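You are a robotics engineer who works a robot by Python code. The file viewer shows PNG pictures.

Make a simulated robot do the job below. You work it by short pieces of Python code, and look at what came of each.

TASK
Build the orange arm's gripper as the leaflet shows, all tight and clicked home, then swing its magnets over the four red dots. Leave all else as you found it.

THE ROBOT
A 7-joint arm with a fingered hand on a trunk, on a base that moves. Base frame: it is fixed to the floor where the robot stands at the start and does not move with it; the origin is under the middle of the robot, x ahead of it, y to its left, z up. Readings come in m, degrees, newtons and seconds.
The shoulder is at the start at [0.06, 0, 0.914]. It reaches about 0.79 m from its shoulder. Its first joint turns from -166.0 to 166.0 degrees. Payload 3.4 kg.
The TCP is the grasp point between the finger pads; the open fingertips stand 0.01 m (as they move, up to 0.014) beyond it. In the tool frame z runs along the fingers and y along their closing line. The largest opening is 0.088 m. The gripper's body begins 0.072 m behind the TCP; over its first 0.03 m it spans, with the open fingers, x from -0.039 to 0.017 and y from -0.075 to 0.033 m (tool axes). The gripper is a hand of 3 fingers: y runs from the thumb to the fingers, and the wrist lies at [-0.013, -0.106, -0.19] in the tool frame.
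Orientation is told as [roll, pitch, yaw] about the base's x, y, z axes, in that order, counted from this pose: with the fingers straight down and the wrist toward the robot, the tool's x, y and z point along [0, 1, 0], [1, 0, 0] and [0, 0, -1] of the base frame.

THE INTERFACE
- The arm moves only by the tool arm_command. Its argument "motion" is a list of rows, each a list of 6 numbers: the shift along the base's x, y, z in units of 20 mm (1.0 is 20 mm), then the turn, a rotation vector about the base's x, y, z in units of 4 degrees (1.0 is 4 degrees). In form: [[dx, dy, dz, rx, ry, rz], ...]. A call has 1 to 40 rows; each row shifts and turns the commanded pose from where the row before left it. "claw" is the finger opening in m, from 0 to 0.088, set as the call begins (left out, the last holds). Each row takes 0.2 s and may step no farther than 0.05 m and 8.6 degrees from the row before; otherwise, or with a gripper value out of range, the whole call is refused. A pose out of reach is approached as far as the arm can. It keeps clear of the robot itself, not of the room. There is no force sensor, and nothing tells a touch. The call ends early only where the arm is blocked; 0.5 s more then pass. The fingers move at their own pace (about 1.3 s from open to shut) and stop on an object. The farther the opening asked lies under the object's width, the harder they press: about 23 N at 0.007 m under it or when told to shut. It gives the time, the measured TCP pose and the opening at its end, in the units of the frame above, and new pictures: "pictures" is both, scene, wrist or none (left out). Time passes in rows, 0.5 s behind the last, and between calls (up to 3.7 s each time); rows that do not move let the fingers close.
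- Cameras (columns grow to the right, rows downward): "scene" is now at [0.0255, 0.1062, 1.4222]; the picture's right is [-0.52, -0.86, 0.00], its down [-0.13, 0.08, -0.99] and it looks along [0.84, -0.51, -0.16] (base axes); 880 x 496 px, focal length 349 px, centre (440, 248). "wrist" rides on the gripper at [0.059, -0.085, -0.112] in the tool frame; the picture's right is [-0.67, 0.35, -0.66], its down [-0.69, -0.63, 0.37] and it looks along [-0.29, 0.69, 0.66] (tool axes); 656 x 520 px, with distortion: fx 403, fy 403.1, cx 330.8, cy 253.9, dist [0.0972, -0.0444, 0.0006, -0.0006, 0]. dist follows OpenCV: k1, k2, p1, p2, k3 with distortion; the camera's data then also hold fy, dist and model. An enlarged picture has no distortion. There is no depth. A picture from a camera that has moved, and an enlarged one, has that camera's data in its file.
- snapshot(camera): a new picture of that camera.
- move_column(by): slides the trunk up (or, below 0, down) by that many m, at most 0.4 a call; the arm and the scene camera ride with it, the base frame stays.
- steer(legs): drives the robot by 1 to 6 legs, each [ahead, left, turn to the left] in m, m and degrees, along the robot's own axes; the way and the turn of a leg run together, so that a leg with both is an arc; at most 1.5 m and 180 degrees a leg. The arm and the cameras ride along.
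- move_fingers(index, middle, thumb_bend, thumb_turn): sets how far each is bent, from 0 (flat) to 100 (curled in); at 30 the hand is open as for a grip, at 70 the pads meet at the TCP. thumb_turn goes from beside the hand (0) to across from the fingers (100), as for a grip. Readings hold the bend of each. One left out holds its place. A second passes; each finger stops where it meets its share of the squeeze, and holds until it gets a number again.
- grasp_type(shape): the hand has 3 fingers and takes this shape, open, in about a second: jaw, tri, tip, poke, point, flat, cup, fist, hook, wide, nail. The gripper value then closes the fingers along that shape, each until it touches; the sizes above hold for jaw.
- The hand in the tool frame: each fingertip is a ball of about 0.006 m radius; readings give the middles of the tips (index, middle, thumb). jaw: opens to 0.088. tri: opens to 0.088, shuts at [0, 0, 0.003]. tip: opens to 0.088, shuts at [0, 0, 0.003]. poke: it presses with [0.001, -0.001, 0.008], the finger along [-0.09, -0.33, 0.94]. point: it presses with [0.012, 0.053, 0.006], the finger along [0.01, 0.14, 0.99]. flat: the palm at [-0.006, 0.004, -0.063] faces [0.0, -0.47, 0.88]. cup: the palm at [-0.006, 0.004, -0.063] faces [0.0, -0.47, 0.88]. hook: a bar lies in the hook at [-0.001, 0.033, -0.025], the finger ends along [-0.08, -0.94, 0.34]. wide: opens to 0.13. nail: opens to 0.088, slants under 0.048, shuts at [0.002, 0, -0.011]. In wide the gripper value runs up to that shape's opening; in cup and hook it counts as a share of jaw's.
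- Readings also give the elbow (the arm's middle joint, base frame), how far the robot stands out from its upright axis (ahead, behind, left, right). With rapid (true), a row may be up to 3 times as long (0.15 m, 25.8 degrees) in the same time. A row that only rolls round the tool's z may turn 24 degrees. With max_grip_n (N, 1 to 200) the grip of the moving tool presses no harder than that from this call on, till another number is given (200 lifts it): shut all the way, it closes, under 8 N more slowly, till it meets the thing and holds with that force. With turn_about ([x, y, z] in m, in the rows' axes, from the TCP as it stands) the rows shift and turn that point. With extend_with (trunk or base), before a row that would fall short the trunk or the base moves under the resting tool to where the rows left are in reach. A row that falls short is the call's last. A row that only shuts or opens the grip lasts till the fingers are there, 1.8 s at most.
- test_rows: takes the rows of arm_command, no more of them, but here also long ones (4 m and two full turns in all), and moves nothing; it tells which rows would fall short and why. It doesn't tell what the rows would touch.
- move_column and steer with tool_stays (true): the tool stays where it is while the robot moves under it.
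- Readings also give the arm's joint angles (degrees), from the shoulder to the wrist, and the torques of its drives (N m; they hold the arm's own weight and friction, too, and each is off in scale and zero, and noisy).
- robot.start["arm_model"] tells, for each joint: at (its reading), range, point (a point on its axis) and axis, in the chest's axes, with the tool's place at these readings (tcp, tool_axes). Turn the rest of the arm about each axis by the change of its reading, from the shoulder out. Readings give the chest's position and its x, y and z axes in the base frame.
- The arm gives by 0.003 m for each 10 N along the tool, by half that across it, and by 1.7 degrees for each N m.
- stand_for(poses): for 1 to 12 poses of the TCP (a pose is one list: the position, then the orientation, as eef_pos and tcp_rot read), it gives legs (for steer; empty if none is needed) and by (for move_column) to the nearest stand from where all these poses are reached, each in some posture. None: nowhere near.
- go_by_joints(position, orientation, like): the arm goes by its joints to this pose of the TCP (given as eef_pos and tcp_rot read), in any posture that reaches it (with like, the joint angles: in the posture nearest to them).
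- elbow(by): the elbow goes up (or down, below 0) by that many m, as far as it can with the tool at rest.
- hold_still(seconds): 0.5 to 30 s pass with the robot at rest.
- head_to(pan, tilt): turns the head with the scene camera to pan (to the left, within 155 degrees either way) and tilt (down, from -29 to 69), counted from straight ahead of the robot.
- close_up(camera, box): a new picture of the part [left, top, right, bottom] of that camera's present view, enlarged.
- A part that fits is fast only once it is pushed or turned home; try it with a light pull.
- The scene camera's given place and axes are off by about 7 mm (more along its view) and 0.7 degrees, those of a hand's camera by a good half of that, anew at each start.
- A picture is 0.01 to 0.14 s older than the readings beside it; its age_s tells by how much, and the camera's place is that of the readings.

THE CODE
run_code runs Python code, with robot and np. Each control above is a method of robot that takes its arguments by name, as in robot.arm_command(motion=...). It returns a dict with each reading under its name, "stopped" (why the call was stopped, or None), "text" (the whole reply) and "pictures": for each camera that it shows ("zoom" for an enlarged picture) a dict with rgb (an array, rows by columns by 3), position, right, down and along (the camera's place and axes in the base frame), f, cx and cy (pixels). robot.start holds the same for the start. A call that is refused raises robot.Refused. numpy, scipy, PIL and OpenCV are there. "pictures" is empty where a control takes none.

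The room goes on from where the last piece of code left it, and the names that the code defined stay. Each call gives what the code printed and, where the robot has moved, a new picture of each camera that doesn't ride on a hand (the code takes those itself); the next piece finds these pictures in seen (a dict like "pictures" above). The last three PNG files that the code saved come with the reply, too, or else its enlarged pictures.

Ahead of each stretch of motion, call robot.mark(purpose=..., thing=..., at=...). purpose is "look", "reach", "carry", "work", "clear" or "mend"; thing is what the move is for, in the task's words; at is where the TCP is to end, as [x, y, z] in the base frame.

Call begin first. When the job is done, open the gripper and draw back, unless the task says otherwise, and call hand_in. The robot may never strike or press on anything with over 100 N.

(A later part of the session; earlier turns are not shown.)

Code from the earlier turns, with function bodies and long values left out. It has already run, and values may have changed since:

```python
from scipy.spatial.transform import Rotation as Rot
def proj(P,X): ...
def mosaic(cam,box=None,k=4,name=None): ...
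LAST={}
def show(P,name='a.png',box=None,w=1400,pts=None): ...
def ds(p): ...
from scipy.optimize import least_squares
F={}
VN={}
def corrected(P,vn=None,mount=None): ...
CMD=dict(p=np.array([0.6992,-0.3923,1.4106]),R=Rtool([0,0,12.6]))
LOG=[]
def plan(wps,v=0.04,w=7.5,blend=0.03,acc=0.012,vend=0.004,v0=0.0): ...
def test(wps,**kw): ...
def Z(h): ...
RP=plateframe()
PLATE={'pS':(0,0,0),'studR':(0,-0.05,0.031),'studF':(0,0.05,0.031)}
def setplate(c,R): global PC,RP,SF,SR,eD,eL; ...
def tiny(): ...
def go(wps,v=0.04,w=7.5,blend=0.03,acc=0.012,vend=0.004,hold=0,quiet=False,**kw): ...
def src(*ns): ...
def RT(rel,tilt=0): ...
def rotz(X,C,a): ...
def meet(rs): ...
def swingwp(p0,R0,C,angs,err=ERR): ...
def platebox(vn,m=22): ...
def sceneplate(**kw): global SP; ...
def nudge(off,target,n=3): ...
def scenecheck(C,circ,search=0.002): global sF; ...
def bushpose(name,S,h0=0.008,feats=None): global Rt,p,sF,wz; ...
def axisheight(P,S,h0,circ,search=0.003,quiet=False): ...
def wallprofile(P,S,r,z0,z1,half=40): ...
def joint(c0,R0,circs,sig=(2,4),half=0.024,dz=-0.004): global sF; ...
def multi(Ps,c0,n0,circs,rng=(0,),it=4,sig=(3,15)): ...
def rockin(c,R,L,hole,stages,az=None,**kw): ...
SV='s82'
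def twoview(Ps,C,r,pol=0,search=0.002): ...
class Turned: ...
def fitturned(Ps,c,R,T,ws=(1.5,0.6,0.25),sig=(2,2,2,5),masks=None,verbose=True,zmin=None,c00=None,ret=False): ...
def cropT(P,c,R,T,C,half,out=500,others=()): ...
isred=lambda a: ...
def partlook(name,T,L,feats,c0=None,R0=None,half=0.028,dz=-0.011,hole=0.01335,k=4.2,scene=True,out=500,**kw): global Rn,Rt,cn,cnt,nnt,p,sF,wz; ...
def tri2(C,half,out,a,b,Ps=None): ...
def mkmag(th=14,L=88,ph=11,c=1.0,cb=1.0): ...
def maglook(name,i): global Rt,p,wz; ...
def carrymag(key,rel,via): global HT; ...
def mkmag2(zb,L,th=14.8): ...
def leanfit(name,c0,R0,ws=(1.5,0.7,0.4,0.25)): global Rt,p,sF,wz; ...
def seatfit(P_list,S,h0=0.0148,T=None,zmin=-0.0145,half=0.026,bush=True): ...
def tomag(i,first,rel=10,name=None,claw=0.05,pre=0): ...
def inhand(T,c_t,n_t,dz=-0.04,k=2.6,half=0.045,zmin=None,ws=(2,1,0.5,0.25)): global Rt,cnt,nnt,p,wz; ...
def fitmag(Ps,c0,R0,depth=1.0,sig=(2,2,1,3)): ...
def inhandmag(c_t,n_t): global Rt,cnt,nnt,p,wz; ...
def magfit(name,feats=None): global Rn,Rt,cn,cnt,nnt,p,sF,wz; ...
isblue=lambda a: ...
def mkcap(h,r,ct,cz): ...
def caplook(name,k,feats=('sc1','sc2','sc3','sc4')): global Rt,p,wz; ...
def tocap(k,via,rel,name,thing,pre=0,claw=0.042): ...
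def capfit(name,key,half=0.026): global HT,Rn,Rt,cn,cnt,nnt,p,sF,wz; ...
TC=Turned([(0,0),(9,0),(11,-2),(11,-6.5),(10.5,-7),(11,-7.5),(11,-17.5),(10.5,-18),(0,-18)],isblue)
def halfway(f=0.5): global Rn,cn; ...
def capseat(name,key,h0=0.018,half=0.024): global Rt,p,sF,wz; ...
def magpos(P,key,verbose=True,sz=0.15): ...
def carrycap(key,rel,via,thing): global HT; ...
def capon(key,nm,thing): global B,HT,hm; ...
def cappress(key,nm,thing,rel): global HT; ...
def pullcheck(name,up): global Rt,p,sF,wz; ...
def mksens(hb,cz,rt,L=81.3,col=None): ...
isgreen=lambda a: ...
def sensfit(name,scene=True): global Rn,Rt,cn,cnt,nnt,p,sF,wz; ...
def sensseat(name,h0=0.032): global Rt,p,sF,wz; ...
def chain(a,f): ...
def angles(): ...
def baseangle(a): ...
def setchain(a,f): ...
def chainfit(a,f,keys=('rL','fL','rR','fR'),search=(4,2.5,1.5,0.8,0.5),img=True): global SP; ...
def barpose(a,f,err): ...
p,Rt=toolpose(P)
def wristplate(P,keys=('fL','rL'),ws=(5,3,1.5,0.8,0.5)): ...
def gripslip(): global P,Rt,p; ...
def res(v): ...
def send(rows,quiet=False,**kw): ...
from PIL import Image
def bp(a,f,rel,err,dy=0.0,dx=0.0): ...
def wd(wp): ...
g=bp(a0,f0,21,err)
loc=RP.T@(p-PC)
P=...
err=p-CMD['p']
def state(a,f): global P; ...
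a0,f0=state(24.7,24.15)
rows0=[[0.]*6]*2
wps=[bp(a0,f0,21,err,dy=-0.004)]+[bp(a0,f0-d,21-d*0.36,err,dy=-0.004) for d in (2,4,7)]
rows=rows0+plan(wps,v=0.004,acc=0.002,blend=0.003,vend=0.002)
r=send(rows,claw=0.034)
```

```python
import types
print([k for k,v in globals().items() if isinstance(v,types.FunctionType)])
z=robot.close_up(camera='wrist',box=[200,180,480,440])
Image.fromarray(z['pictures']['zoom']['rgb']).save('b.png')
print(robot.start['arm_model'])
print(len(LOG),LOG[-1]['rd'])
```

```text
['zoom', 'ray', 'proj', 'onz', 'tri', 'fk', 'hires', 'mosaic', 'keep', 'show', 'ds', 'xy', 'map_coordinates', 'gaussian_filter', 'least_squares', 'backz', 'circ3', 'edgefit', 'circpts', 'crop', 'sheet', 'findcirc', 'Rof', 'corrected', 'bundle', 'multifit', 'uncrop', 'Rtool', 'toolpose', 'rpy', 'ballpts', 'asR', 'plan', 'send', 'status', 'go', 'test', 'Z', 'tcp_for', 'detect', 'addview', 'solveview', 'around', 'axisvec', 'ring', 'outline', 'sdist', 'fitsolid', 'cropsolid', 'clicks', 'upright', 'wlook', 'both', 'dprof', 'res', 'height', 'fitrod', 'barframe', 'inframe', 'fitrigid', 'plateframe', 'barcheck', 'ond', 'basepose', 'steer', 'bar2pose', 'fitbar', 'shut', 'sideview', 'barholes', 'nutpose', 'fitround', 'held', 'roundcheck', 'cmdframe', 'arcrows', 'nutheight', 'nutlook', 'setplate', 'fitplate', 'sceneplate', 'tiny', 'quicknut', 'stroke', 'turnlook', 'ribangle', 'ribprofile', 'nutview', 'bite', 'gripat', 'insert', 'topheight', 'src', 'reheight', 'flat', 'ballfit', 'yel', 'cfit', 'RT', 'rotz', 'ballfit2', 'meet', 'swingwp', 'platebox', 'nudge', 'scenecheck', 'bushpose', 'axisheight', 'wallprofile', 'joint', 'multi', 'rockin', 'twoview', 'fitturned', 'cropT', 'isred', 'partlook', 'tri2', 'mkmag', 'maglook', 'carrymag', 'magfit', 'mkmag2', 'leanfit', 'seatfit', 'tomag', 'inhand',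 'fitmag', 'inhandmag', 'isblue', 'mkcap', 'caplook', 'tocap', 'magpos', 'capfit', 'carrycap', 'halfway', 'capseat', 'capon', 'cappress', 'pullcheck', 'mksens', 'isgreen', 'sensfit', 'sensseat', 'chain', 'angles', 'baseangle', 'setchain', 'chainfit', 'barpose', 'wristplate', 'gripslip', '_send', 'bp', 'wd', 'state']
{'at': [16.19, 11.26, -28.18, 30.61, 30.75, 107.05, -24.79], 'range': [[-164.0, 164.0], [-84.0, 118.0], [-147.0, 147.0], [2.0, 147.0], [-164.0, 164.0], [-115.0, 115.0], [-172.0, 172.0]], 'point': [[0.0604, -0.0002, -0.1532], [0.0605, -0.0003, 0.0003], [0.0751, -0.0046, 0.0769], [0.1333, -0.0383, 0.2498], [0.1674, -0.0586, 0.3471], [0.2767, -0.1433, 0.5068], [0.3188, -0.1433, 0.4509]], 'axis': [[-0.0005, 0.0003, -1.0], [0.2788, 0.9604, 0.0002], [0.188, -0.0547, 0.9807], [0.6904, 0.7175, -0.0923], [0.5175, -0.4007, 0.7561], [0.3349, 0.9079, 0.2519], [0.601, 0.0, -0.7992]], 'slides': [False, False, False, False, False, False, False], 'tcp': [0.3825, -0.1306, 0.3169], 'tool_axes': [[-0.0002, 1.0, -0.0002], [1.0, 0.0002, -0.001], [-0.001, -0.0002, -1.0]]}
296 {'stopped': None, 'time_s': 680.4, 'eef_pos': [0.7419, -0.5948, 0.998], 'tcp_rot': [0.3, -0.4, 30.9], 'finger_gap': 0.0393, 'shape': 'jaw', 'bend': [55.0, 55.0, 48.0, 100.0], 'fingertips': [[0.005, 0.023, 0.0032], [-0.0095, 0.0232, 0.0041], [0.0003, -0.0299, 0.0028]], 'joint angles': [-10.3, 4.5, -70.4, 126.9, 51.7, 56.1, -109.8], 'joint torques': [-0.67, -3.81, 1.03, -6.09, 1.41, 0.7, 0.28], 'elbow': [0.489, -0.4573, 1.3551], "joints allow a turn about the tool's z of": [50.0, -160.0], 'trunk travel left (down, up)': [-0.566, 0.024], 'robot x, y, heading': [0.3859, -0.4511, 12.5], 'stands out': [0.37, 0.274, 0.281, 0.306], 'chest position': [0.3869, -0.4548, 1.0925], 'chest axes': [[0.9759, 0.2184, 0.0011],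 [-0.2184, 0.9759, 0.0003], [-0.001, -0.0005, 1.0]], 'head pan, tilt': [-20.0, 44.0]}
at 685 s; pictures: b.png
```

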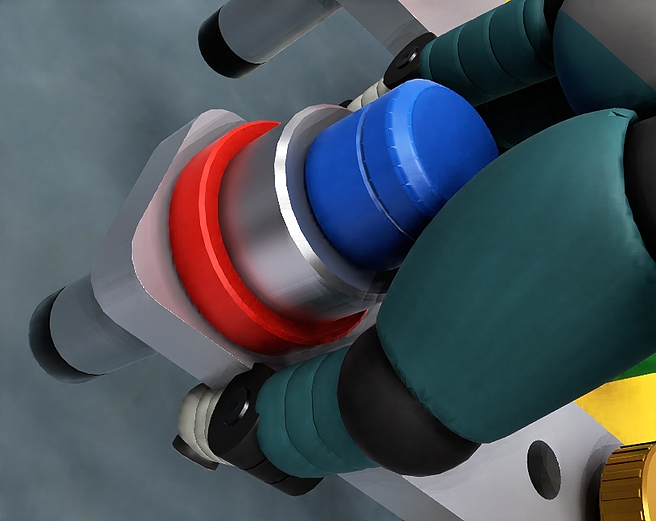

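```python
AM=robot.start['arm_model']
def kin(q):
    R=np.eye(3);t=np.zeros(3);ax=[];pt=[];Ts=[]
    for i in range(7):
        a=R@np.array(AM['axis'][i]);a/=np.linalg.norm(a);c=R@np.array(AM['point'][i])+t
        Ri=Rot.from_rotvec(a*np.radians(q[i]-AM['at'][i])).as_matrix()
        R=Ri@R;t=Ri@(t-c)+c;ax.append(a);pt.append(c);Ts.append((R.copy(),t.copy()))
    return np.array(ax),np.array(pt),Ts,R@np.array(AM['tcp'])+t
def greg(q):
    ax,pt,Ts,tcp=kin(q);g=np.array([0,0,1.]);Y=np.zeros((7,28))
    for j in range(7):
        for i in range(j,7):
            R,t=Ts[i];u=np.cross(g,ax[j])   # torque = ax.((x-pt) x g) = (x-pt).(g x ax)
            Y[j,4*i:4*i+3]=u@R;Y[j,4*i+3]=u@(t-pt[j])
    return Y
Q=np.array([l['rd']['joint angles'] for l in LOG]);TQ=np.array([l['rd']['joint torques'] for l in LOG])
Ys=np.array([greg(q) for q in Q])
dq=np.sign(np.r_[np.zeros((1,7)),np.diff(Q,axis=0)])
def model(v,Ys,dq): return (Ys@v[:28])*np.r_[1,1,1,1,1,1,1]+v[28:35]+dq*v[35:42]
o=least_squares(lambda v:np.r_[(model(v,Ys,dq)-TQ).ravel(),v[:28]*1e-3],np.zeros(42),loss='soft_l1',f_scale=0.15)
GV=o.x;E=TQ-model(GV,Ys,dq);print('mad',np.median(abs(E),0).round(2),'fric',GV[35:].round(2))
def force(i=-1,at=None):
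    rd=LOG[i]['rd'];q=np.array(rd['joint angles']);e=np.array(rd['joint torques'])-greg(q)@GV[:28]-GV[28:35]-np.sign(q-np.array(LOG[i-1]['rd']['joint angles']))*GV[35:42]
    ax,pt,Ts,tcp=kin(q);C=np.array(rd['chest axes']).T
    J=np.cross(ax,tcp-pt);sg=np.median(abs(E),0)*1.5+0.02
    A=np.r_[np.c_[J,ax]/sg[:,None],np.c_[np.zeros((3,3)),np.eye(3)/0.25]]
    w=np.linalg.lstsq(A,np.r_[e/sg,0,0,0],rcond=None)[0]
    return C@w[:3],C@w[3:],e
for i in range(-10,0):
    f_,m_,e=force(i);print(LOG[i]['rd']['time_s'],'F local',(RP.T@f_).round(1),'M',(RP.T@m_).round(2),e.round(2))
tiny()
```

```text
mad [0.25 0.38 0.18 0.27 0.06 0.07 0.03] fric [ 0.04  0.08  0.02  0.   -0.01  0.    0.01]
659.7 F local [ 0.2 -0.6  4.8] M [ 0.02 -0.06 -0.02] [-0.08 -1.78  0.27 -1.86  0.03 -0.4   0.05]
661.5 F local [ 4.5 -2.2  3.6] M [ 0.02  0.1  -0.08] [-1.35 -1.31  1.14  0.13  0.17 -0.1   0.12]
667.4 F local [ 0.2 -0.3 -0.5] M [ 0.01  0.06 -0.05] [-0.2  -0.47  0.11  0.32 -0.   -0.06  0.01]
668.7 F local [ 0.5 -0.   0.4] M [ 0.03  0.03 -0.07] [-0.16 -0.48 -0.06  0.16  0.    0.03  0.06]
670.5 F local [ 0.2  0.6 -0.7] M [ 0.21 -0.02  0.01] [-0.22  0.53 -0.24  0.09 -0.4  -0.15  0.02]
672.7 F local [ 2.5 -7.7 -8. ] M [-0.16 -0.04 -0.05] [-2.64  1.49  2.65  2.9   0.62  0.78  0.18]
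674.6 F local [ 0.1  0.3 -0.6] M [-0.17  0.01  0.04] [ 0.3   0.42 -0.05  0.28  0.08  0.09 -0.05]
675.9 F local [-0.3 -0.2  0.7] M [-0.02 -0.02  0.06] [ 0.35  0.07  0.24 -0.39  0.1   0.07 -0.04]
677.3 F local [-0.3 -0.7 -1.2] M [-0.02  0.02  0.02] [-0.22  0.16  0.25  0.17  0.05 -0.07 -0.04]
680.4 F local [ 0.1 -5.3  3.7] M [ 0.03 -0.01  0.04] [-1.4  -1.1   1.68 -1.37  1.05  0.61  0.08]
at 685 s; pictures: t.png
```

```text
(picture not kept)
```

```python
P=gripslip()
for ff in (23.3,22.8):
    setchain(24.55,ff);A,Bv=wristplate(P)
def fit2(A,Bv,a,f,wa=5):
    def res2(v):
        fl,c,R=chain(*v);return np.r_[((c[:2]+A@R[:2,:2].T-Bv)*1e3).ravel(),(v[0]-a)*wa]
    o=least_squares(res2,[a,f]);setchain(*o.x)
    print('base %.2f plate %.2f bend %.2f'%(o.x[0],o.x[1],o.x[1]-o.x[0]),'res',o.fun.round(1),'local tcp',RP.T@(p-PC));return o.x
a1,f1=fit2(A,Bv,baseangle(24.8)-0.4,23)
show(P,'a.png',w=1000,pts=proj(P,np.array([F[k][0]+Z(0.0412) for k in('rL','fL')]+[F['studF'][0]])))
```

```text
fL [ 1.  -1.8  0.3] 82
rL [1.6 0.  0.3] 128
fL [-4.5  1.2 -0. ] 11
rL [ 1.4 -1.1  0.3] 128
base angle 24.67 radius 0.299 inl 1.0
base 24.53 plate 23.16 bend -1.37 res [-1.6  0.3  1.3] local tcp [ 0.0798  0.0394 -0.0018]
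at 692 s; pictures: a.png
```

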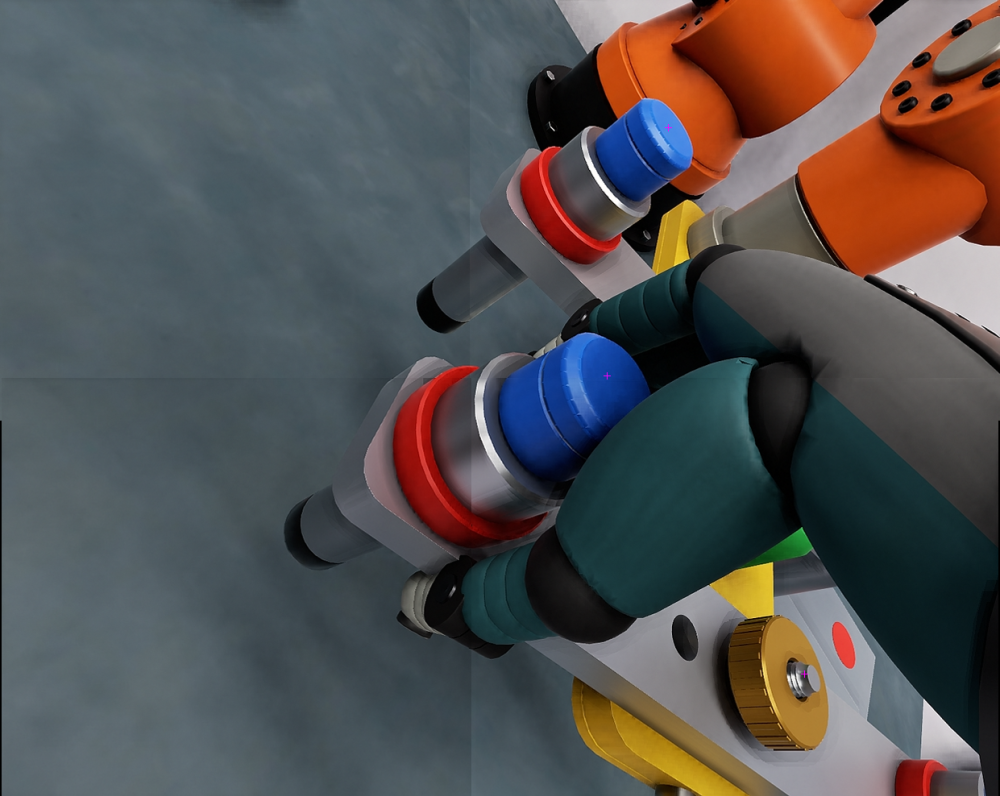

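```python
a1,f1=24.45,23.1;setchain(a1,f1)
GL=np.array([0.065,0.0493,-0.0012])
g=bp(a1,f1,19.5,err)
robot.mark(purpose='mend',thing="hold on the gripper's front bar",at=[float(x) for x in g[0]+err])
r=go([(CMD['p']+RP@np.array([-0.005,0.006,0]),CMD['R']),g],v=0.006,acc=0.003,blend=0.004)
r=send([[0.]*6],claw=0.0,max_grip_n=15)
f_,m_,e=force();print('F',(RP.T@f_).round(1))
P=gripslip();A,Bv=wristplate(P);a1,f1=fit2(A,Bv,baseangle(24.8)-0.3,23)
show(P,'a.png',w=1000,pts=proj(P,np.array([F[k][0]+Z(0.0412) for k in('rL','fL')]+[F['studF'][0]])))
```

```text
t 693.2 cmd [ 0.7475 -0.6111  1.0017] [ 0.   0.  32.2] | eef-cmd [-4.  -0.4 -3.4] cam-cmd [-4.  -3.  -3.9] [ 0.17  0.12 -0.39] gap 0.0331 bend [55.0, 55.0, 56.0, 100.0]
   q [-4.4, 11.7, -68.8, 122.9, 56.1, 62.6, -114.6] tq [0.9, -3.75, -0.95, -5.0, 0.47, 0.22, 0.19] trunk 0.024 tips [[5.0, 23.0, 3.2], [-9.5, 23.2, 4.1], [1.1, -23.8, 2.9]]
t 694.2 cmd [ 0.7475 -0.6111  1.0017] [ 0.   0.  32.2] | eef-cmd [-3.1 -1.1 -6.8] cam-cmd [-4.2 -2.8 -6.6] [ 0.09  0.43 -0.43] gap 0.0152 bend [60.0, 63.0, 60.0, 100.0]
   q [-4.1, 12.2, -68.5, 123.1, 56.6, 62.6, -115.0] tq [1.82, -6.17, -2.66, -7.39, 0.9, 0.49, 0.2] trunk 0.024 tips [[4.9, 14.9, 3.5], [-9.9, 11.4, 4.2], [-0.4, -21.5, 2.8]]
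F [-0.2  2.6 11. ]
fL [ 0.1 -4.1 -0. ] 104
rL [-0.8 -2.6 -0. ] 126
base angle 24.67 radius 0.299 inl 1.0
base 24.36 plate 24.33 bend -0.03 res [ 0.3 -0.  -0.1  0.1 -0.1] local tcp [ 0.0665  0.0485 -0.0045]
at 694 s; pictures: scene, a.png
```

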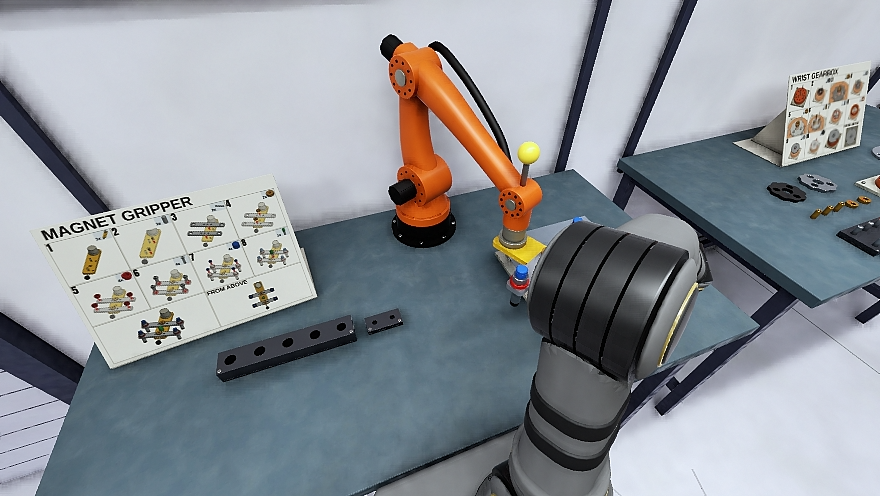

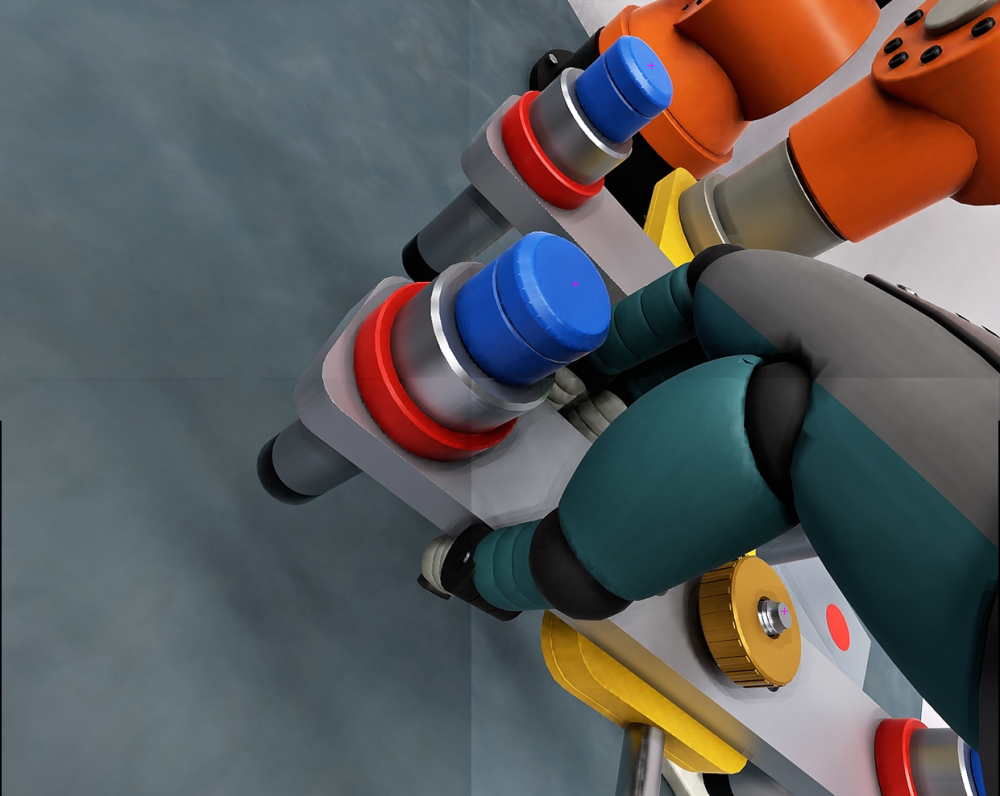

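```python
fl,c,R=chain(a1,f1);c[2]=PC[2]
errg=np.array([-0.0042,-0.0015,-0.0035])
GL=R.T@(CMD['p']+errg-c);print(GL)
err=errg
wps=[bp(a1,f1-0.5,19.3,err,dy=-0.004)]+[bp(a1,f1-d,19.5-d*0.55,err,dy=-0.005) for d in (2,4,6,9)]
robot.mark(purpose='work',thing="turn the gripper on its flange",at=[float(x) for x in wps[-1][0]+err])
r=go(wps,v=0.005,acc=0.002,blend=0.003,vend=0.002)
f_,m_,e=force();print('F',(RP.T@f_).round(1))
def state(a,f,b=True):
    global P
    if b:
        try: a=baseangle(a+0.3)-0.3
        except Exception as e: print('base?',e)
    P=gripslip()
    # the plate follows the hand: start from the grip's place
    def r0(v):
        fl,c,R=chain(a,v[0]);return (R.T@(p-c))[:2]-LOC
    f=least_squares(r0,[f]).x[0];setchain(a,f)
    A,Bv=wristplate(P)
    if len(A)<2:
        if len(A)==1: fit2(A,Bv,a,f);A,Bv=wristplate(P)
    o=fit2(A,Bv,a,f,wa=5 if b else 0.3)
    f_,m_,e=force();print('F',(RP.T@f_).round(1))
    show(P,'a.png',w=900,pts=proj(P,np.array([F[k][0]+Z(0.0412) for k in('rL','fL')]+[F['studF'][0]])))
    return o
LOC=np.array([0.0665,0.047])
a2,f2=state(a1,f1-9)
```

```text
[ 0.0675  0.0477 -0.0014]
t 696.5 cmd [ 0.745  -0.5782  1.0017] [ 0.   0.  27.2] | eef-cmd [-9.1 -3.4 -6.1] cam-cmd [-9.7 -3.8 -7.4] [ 0.21  0.03 -0.37] gap 0.011 bend [70.0, 71.0, 60.0, 100.0]
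   q [-16.7, -8.2, -71.7, 131.7, 39.8, 44.7, -97.4] tq [-1.92, -4.7, 4.03, -10.44, 2.98, 0.44, 0.44] trunk 0.024 tips [[2.2, 6.2, 3.5], [-9.2, 4.8, 3.6], [-2.6, -25.4, 3.2]]
F [ -2.3 -10.8  15.6]
base angle 21.75 radius 0.2989 inl 1.0
fL [-0.  -6.9 -0.2] 114
rL [-1.3 -4.7 -0.2] 120
base 21.42 plate 20.99 bend -0.43 res [ 0.6 -0.2  0.   0.4 -0.1] local tcp [ 0.071   0.0405 -0.0053]
F [ -1.7 -10.9  15.6]
at 696 s; pictures: scene, a.png
```

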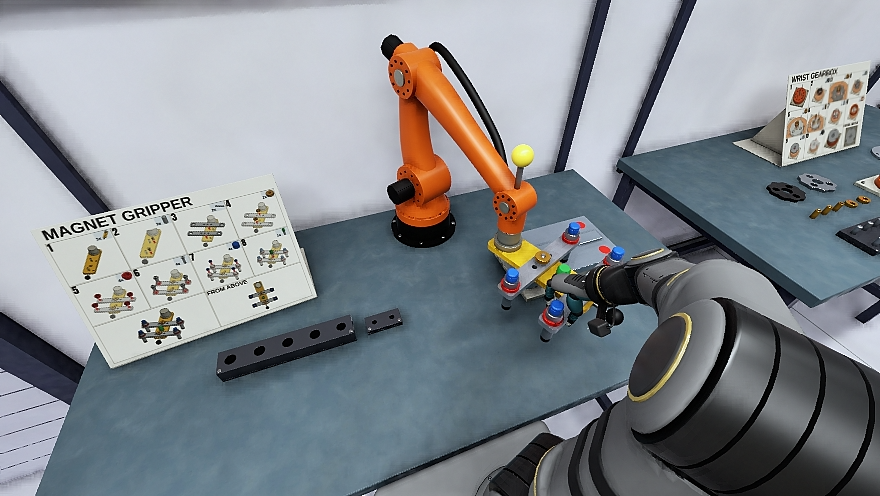

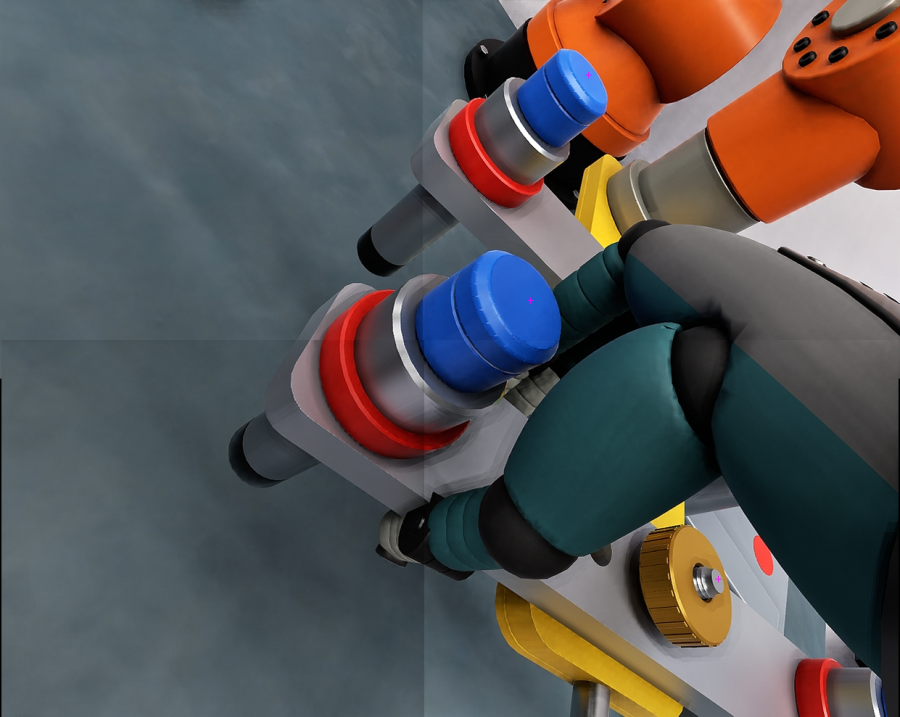

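```python
o=chainfit(a2,f2,img=False)
P1=mosaic('scene',[470,130,650,350],6)
Image.fromarray(P1['rgb']).save('a.png')
z=robot.close_up(camera='scene',box=[360,20,560,260])
Image.fromarray(z['pictures']['zoom']['rgb']).save('b.png')
z=robot.close_up(camera='wrist',box=[400,0,656,220])
Image.fromarray(z['pictures']['zoom']['rgb']).save('c.png')
```

```text
base 21.54 plate 20.82 bend -0.71 [('rL', 127), ('fL', 119), ('rR', 135), ('fR', 131), ('pS', 63)] [0.3 0.4 0.6 0.6 0.6]
at 696 s; pictures: a.png, b.png, c.png
```

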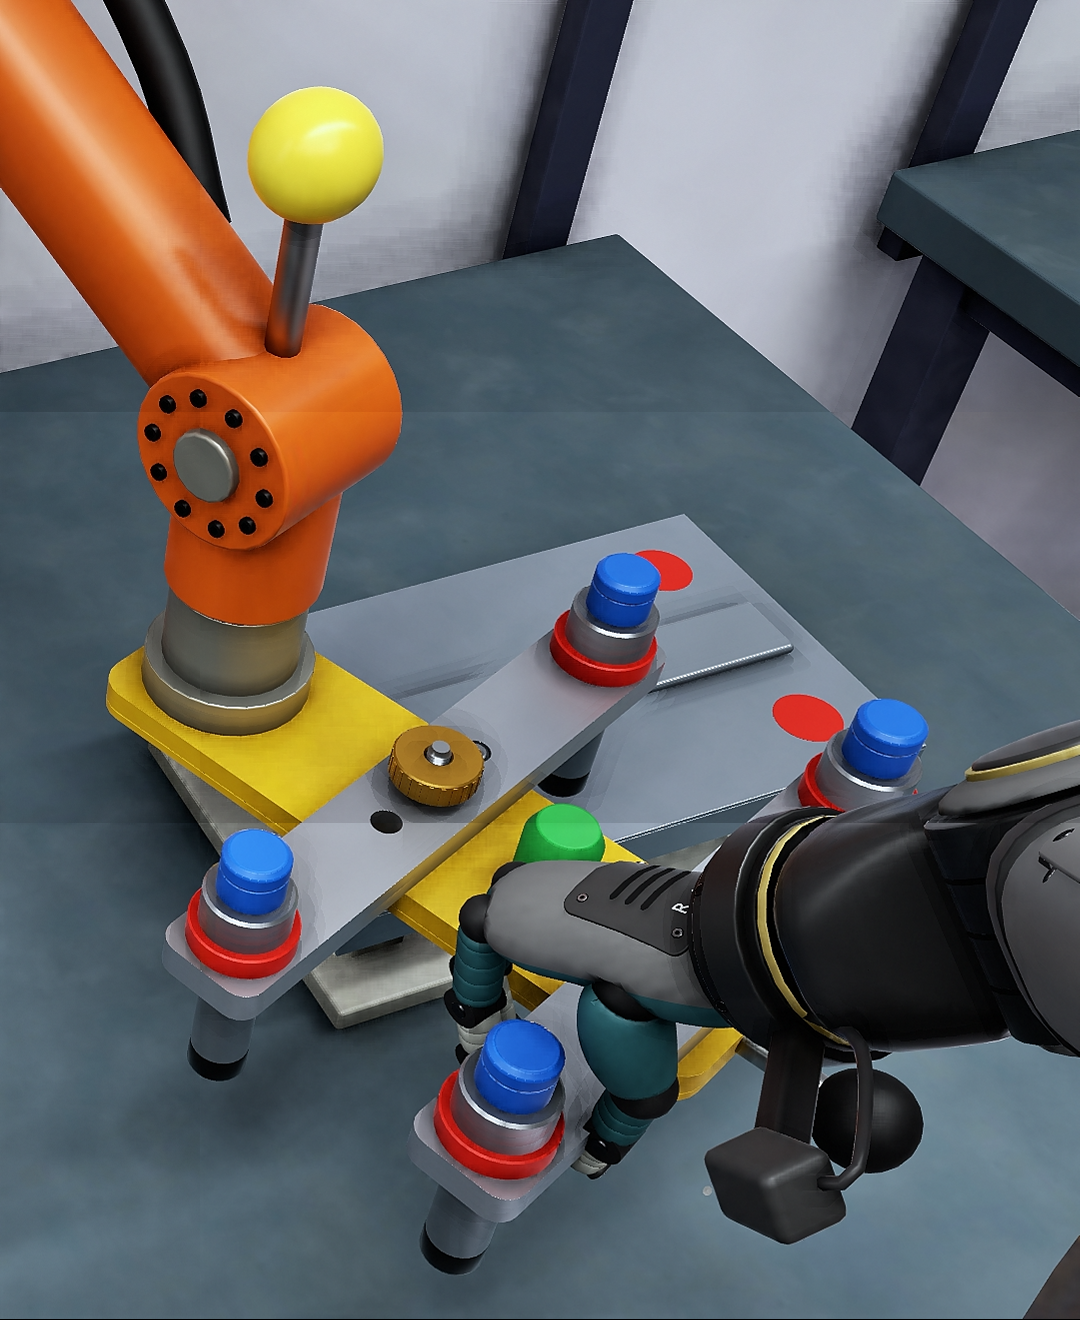

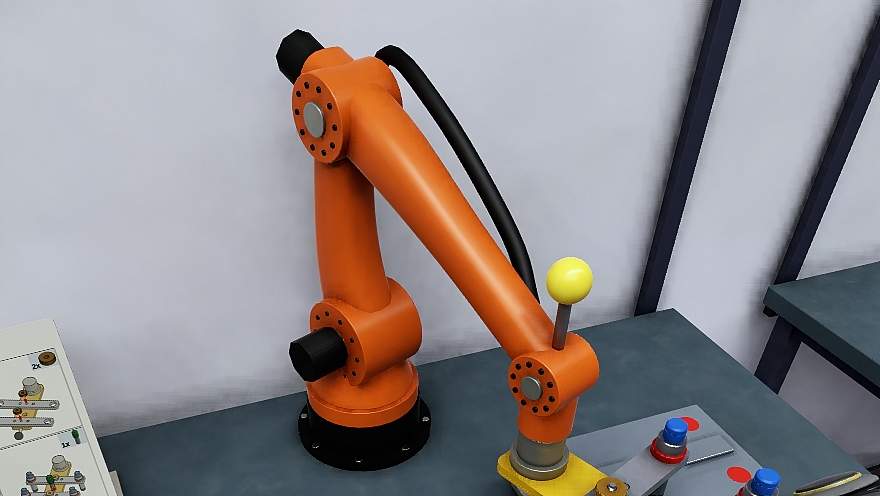

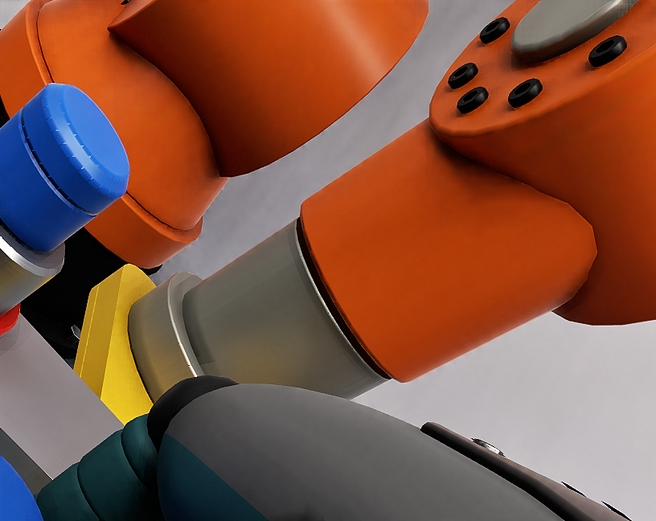

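```python
a2,f2=21.54,20.82;setchain(a2,f2)
fl=chain(a2,f2)[0]
p1=CMD['p']+RP@np.array([-0.0015,-0.006,0])
wps=[(p1,CMD['R'])]+[(rotz(p1+err,fl,-d)-err,Rot.from_euler('z',-0.2*d,degrees=True).as_matrix()@CMD['R']) for d in (2,4)]
robot.mark(purpose='work',thing="turn the gripper on its flange",at=[float(x) for x in wps[-1][0]+err])
r=go(wps,v=0.004,acc=0.002,blend=0.002,vend=0.002)
LOC=np.array([0.071,0.038])
a3,f3=state(a2-1,f2-2)
o=chainfit(a3,f3,img=False)
```

```text
t 698.0 cmd [ 0.7487 -0.5636  1.0017] [ 0.   0.  26.4] | eef-cmd [-12.   -5.4  -6.4] cam-cmd [-11.4  -4.6  -6.3] [ 0.29 -0.29 -0.24] gap 0.0148 bend [72.0, 72.0, 55.0, 100.0]
   q [-15.2, -11.3, -67.2, 133.7, 37.2, 41.1, -92.8] tq [-4.45, -5.25, 6.88, -11.73, 4.28, -0.3, 0.34] trunk 0.024 tips [[1.2, 1.1, 2.1], [-9.0, 0.9, 2.2], [-2.8, -31.8, 3.5]]
base angle 21.72 radius 0.2989 inl 1.0
fL [ 0.7 -3.5  0.1] 106
rL [ 0.9 -1.7  0.1] 121
base 21.56 plate 17.99 bend -3.57 res [-0.2  0.4 -1.  -0.4  0.7] local tcp [ 0.073   0.0352 -0.0043]
F [ -4.4 -23.8  11.7]
base 21.5 plate 18.31 bend -3.19 [('rL', 131), ('fL', 119), ('rR', 136), ('fR', 91)] [0.2 0.4 0.6 0.5]
at 698 s; pictures: scene, a.png
```

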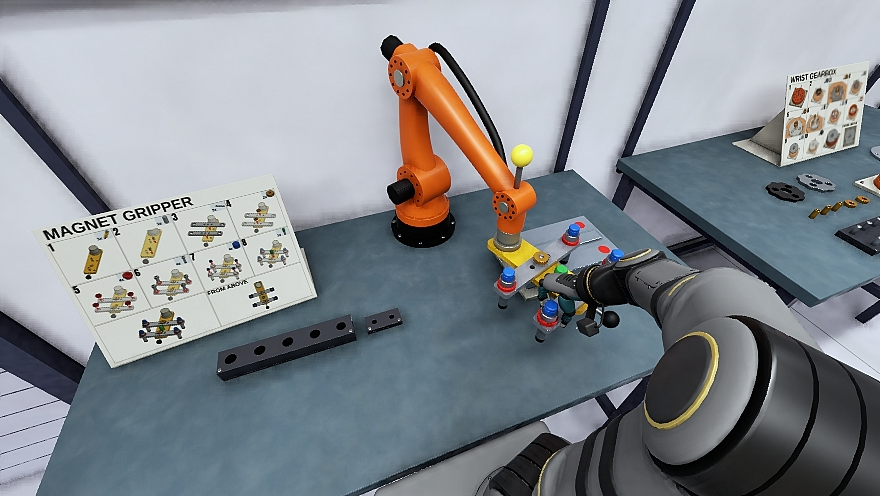

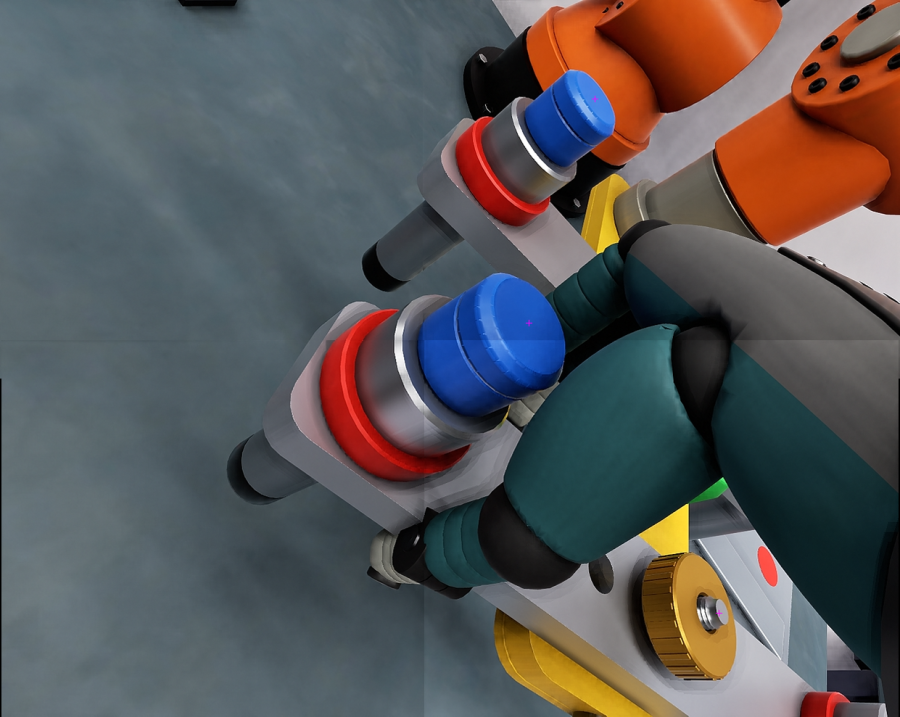

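```python
a3,f3=21.5,18.3;setchain(a3,f3)
CT=np.array([-0.003,-0.03,0.0])
def grab(a,f):
    global CL
    fl,c,R=chain(a,f);c=c.copy();c[2]=PC[2];CL=R.T@(CMD['p']+err+CMD['R']@CT-c);print('contact (commanded), plate frame',CL)
def cp(a,f,rel,dy=0.,dx=0.):
    fl,c,R=chain(a,f);c=c.copy();c[2]=PC[2];R_=RT(rel);return (c+R@(CL+[dx,dy,0])-R_@CT-err,R_)
grab(a3,f3)
PATH=[(21.5,18.3,13.7),(21.5,14,12.5),(21.5,10,11.5),(22,7,10.5),(24,4,9),(27.5,1.5,7),(32,0.2,5),(38,-.35,3),(45,-.35,1),(52,-.35,0),(58,-.35,0),(64.57,-.35,0)]
for a,f,rel in PATH:
    w_=cp(a,f,rel);print(a,f,rel,ds(w_[0]).round(3),round(wd(w_),3))
test([cp(*x) for x in PATH[1:]],v=0.012,acc=0.004,blend=0.005)
tiny()
```

```text
contact (commanded), plate frame [ 0.072   0.0572 -0.0014]
21.5 18.3 13.7 [0.145 0.887 1.002] 0.297
21.5 14 12.5 [0.146 0.872 1.002] 0.284
21.5 10 11.5 [0.148 0.858 1.002] 0.273
22 7 10.5 [0.152 0.85  1.002] 0.268
24 4 9 [0.159 0.85  1.002] 0.27
27.5 1.5 7 [0.17  0.859 1.002] 0.28
32 0.2 5 [0.183 0.876 1.002] 0.298
38 -0.35 3 [0.202 0.901 1.002] 0.324
45 -0.35 1 [0.226 0.929 1.002] 0.357
52 -0.35 0 [0.254 0.954 1.002] 0.392
58 -0.35 0 [0.28  0.972 1.002] 0.422
64.57 -0.35 0 [0.31  0.988 1.002] 0.454
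23 every row is in reach
fingertips at the last pose, as now bent (base frame): [[0.929, -0.625, 0.997], [0.93, -0.636, 0.998], [0.897, -0.637, 0.996]]
at 698 s; pictures: scene, t.png
```

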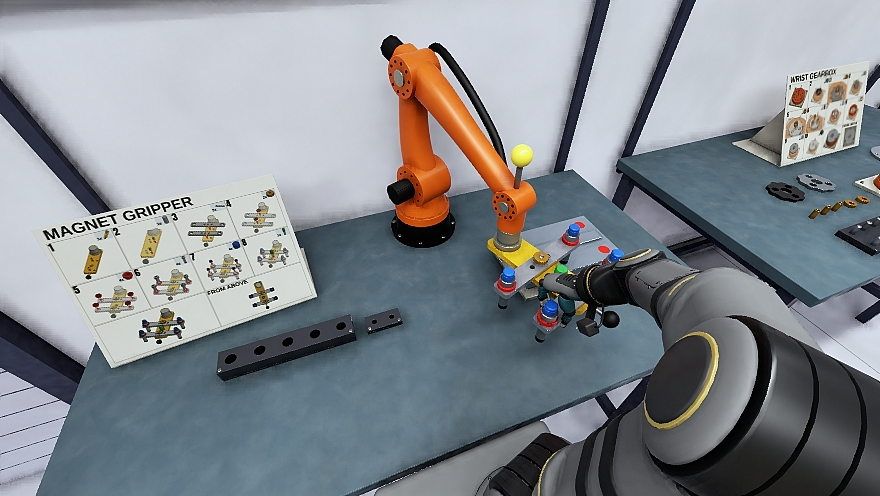

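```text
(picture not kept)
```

```python
wps=[cp(21.5,f,rel,dy=dy) for f,rel,dy in [(16,13,0.0005),(13,12,0.001),(10,11,0.001),(7,10,0.001),(4,9,0.001)]]
robot.mark(purpose='work',thing="turn the gripper on its flange",at=[float(x) for x in wps[-1][0]+err])
r=go(wps,v=0.006,acc=0.002,blend=0.003,vend=0.002)
LOC=np.array([0.075,0.036])
a4,f4=state(21.5,4)
o=chainfit(a4,f4,img=False)
```

```text
t 700.7 cmd [ 0.7455 -0.5139  1.0017] [ 0.   0.  21.7] | eef-cmd [-8.3 -2.1 -5.4] cam-cmd [-8.9 -1.8 -5.4] [-0.1   0.49 -0.2 ] gap 0.0094 bend [70.0, 71.0, 55.0, 96.0]
   q [-6.0, -19.8, -46.7, 142.1, 27.0, 30.6, -71.8] tq [-0.8, -4.56, 2.94, -11.53, 2.37, -2.01, 0.34] trunk 0.024 tips [[3.7, 6.3, 3.6], [-9.6, 2.5, 2.3], [5.0, -27.7, 3.3]]
base angle 22.05 radius 0.2988 inl 0.99
fL [2.9 8.5 0.5] 102
rL [7.3 6.1 0.2] 131
base 22.00 plate -0.69 bend -22.69 res [ 0.7  1.4 -2.5 -1.2  1.2] local tcp [ 0.0666  0.04   -0.0034]
F [ -1.2 -15.5   8.2]
base 21.83 plate -0.36 bend -22.2 [('rL', 137), ('fL', 112), ('rR', 132)] [1.5 1.5 2.4]
at 701 s; pictures: scene, a.png
```

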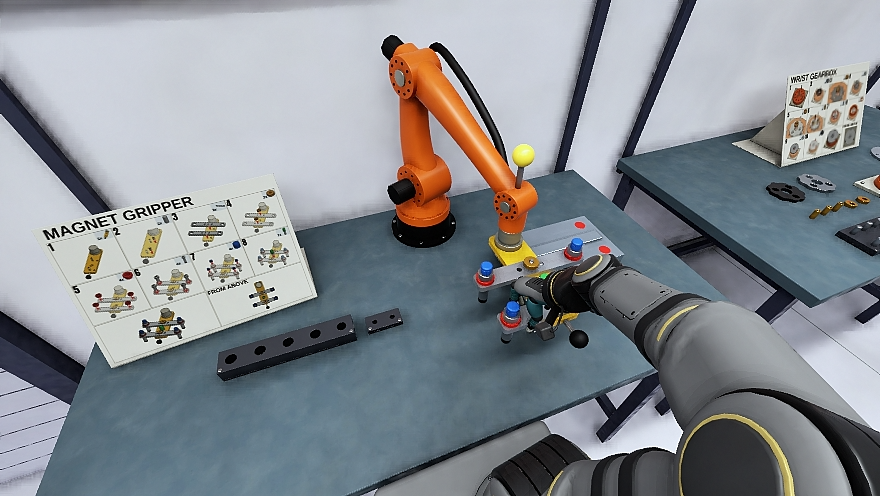

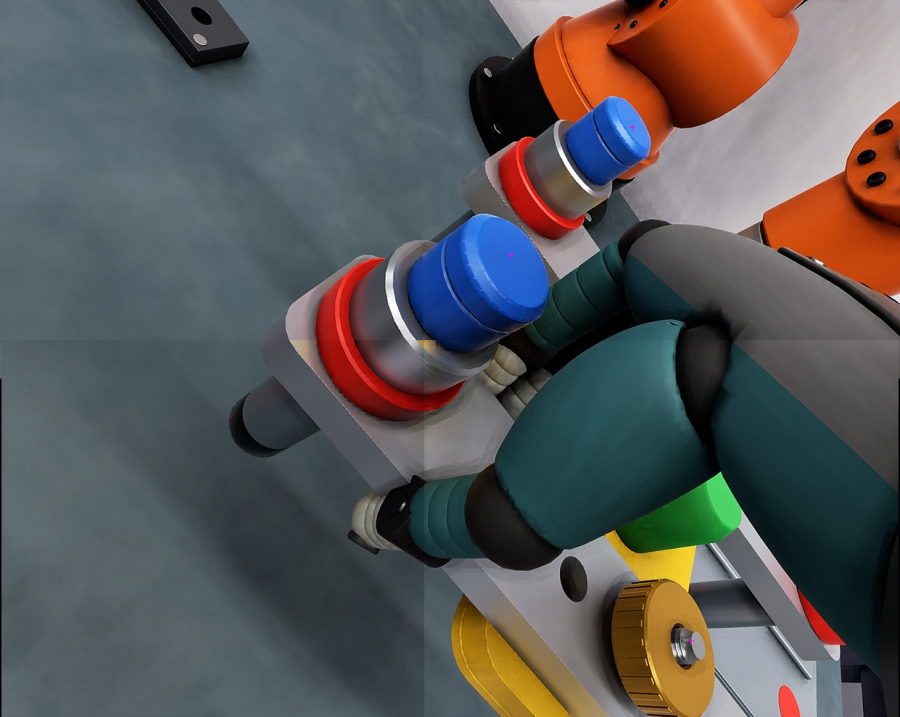

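```python
print(LAST['robot x, y, heading'],LAST['chest position'],LAST['chest axes'])
def freefit(a,f,keys=('rL','fL','rR','fR'),img='a.png'):
    global SP
    setchain(a,f);SP=corrected(mosaic('scene',platebox(VN[SV],30),6),VN[SV]);out={}
    for k in keys:
        c0=F[k][0]+Z(0.0412);c_,R_,E=fitturned([SP],c0,np.eye(3),TC,ws=(5,3,1.5,0.8,0.5),sig=(6,6,0.1,0.1),verbose=False,ret=True)
        print(k,'off (plate frame, mm)',(RP.T@(c_-c0)*1e3).round(1),len(E[0][1]),ds(c_).round(4))
        if len(E[0][1])>70: out[k]=c_
    if img: show(SP,img,w=1000,pts=proj(SP,np.array([F[k][0]+Z(0.0412) for k in('rL','fL','rR','fR')]+[F['studR'][0],F['studF'][0],F['pS'][0]+Z(0.0314)])))
    return out
O=freefit(21.83,-0.36)
print(baseangle(22.0))
for i,j in(('rL','fL'),('rL','rR'),('fL','rR')):
    print(i,j,np.linalg.norm(O[i]-O[j]).round(4),np.linalg.norm(np.subtract(PLATE[i],PLATE[j])).round(4))
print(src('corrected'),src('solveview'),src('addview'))
```

```text
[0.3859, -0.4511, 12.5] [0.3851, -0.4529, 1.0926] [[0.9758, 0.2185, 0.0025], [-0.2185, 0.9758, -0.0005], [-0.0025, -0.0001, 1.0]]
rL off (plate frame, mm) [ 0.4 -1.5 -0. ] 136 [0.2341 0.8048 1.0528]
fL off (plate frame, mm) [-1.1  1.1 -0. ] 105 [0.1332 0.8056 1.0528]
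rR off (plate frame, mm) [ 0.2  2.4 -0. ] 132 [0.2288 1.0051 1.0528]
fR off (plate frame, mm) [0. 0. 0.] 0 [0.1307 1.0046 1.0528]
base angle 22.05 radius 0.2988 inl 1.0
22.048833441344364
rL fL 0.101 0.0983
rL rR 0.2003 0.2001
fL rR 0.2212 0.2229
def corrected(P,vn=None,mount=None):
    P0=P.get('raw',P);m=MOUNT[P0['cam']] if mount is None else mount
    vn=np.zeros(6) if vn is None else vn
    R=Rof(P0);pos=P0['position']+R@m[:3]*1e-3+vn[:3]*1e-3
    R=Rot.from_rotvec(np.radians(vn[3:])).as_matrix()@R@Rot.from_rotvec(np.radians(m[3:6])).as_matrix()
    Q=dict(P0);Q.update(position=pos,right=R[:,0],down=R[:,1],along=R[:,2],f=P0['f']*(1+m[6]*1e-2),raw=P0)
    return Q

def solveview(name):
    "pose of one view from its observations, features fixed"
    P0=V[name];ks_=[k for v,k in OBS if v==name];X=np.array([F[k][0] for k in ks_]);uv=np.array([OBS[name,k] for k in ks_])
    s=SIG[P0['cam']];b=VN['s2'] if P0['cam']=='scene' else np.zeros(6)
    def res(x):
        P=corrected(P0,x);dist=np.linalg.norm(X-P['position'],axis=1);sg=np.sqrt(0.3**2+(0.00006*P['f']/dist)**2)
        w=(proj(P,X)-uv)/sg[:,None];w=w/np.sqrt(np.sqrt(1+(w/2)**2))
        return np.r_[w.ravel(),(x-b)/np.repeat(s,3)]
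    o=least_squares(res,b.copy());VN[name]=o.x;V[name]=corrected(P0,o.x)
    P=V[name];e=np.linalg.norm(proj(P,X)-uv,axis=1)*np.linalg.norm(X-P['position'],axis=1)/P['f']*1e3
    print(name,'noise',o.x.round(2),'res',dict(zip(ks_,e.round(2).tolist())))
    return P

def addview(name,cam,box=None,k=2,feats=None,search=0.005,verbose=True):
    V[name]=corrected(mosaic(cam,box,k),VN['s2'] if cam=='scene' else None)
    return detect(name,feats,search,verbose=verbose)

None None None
at 701 s; pictures: a.png
```

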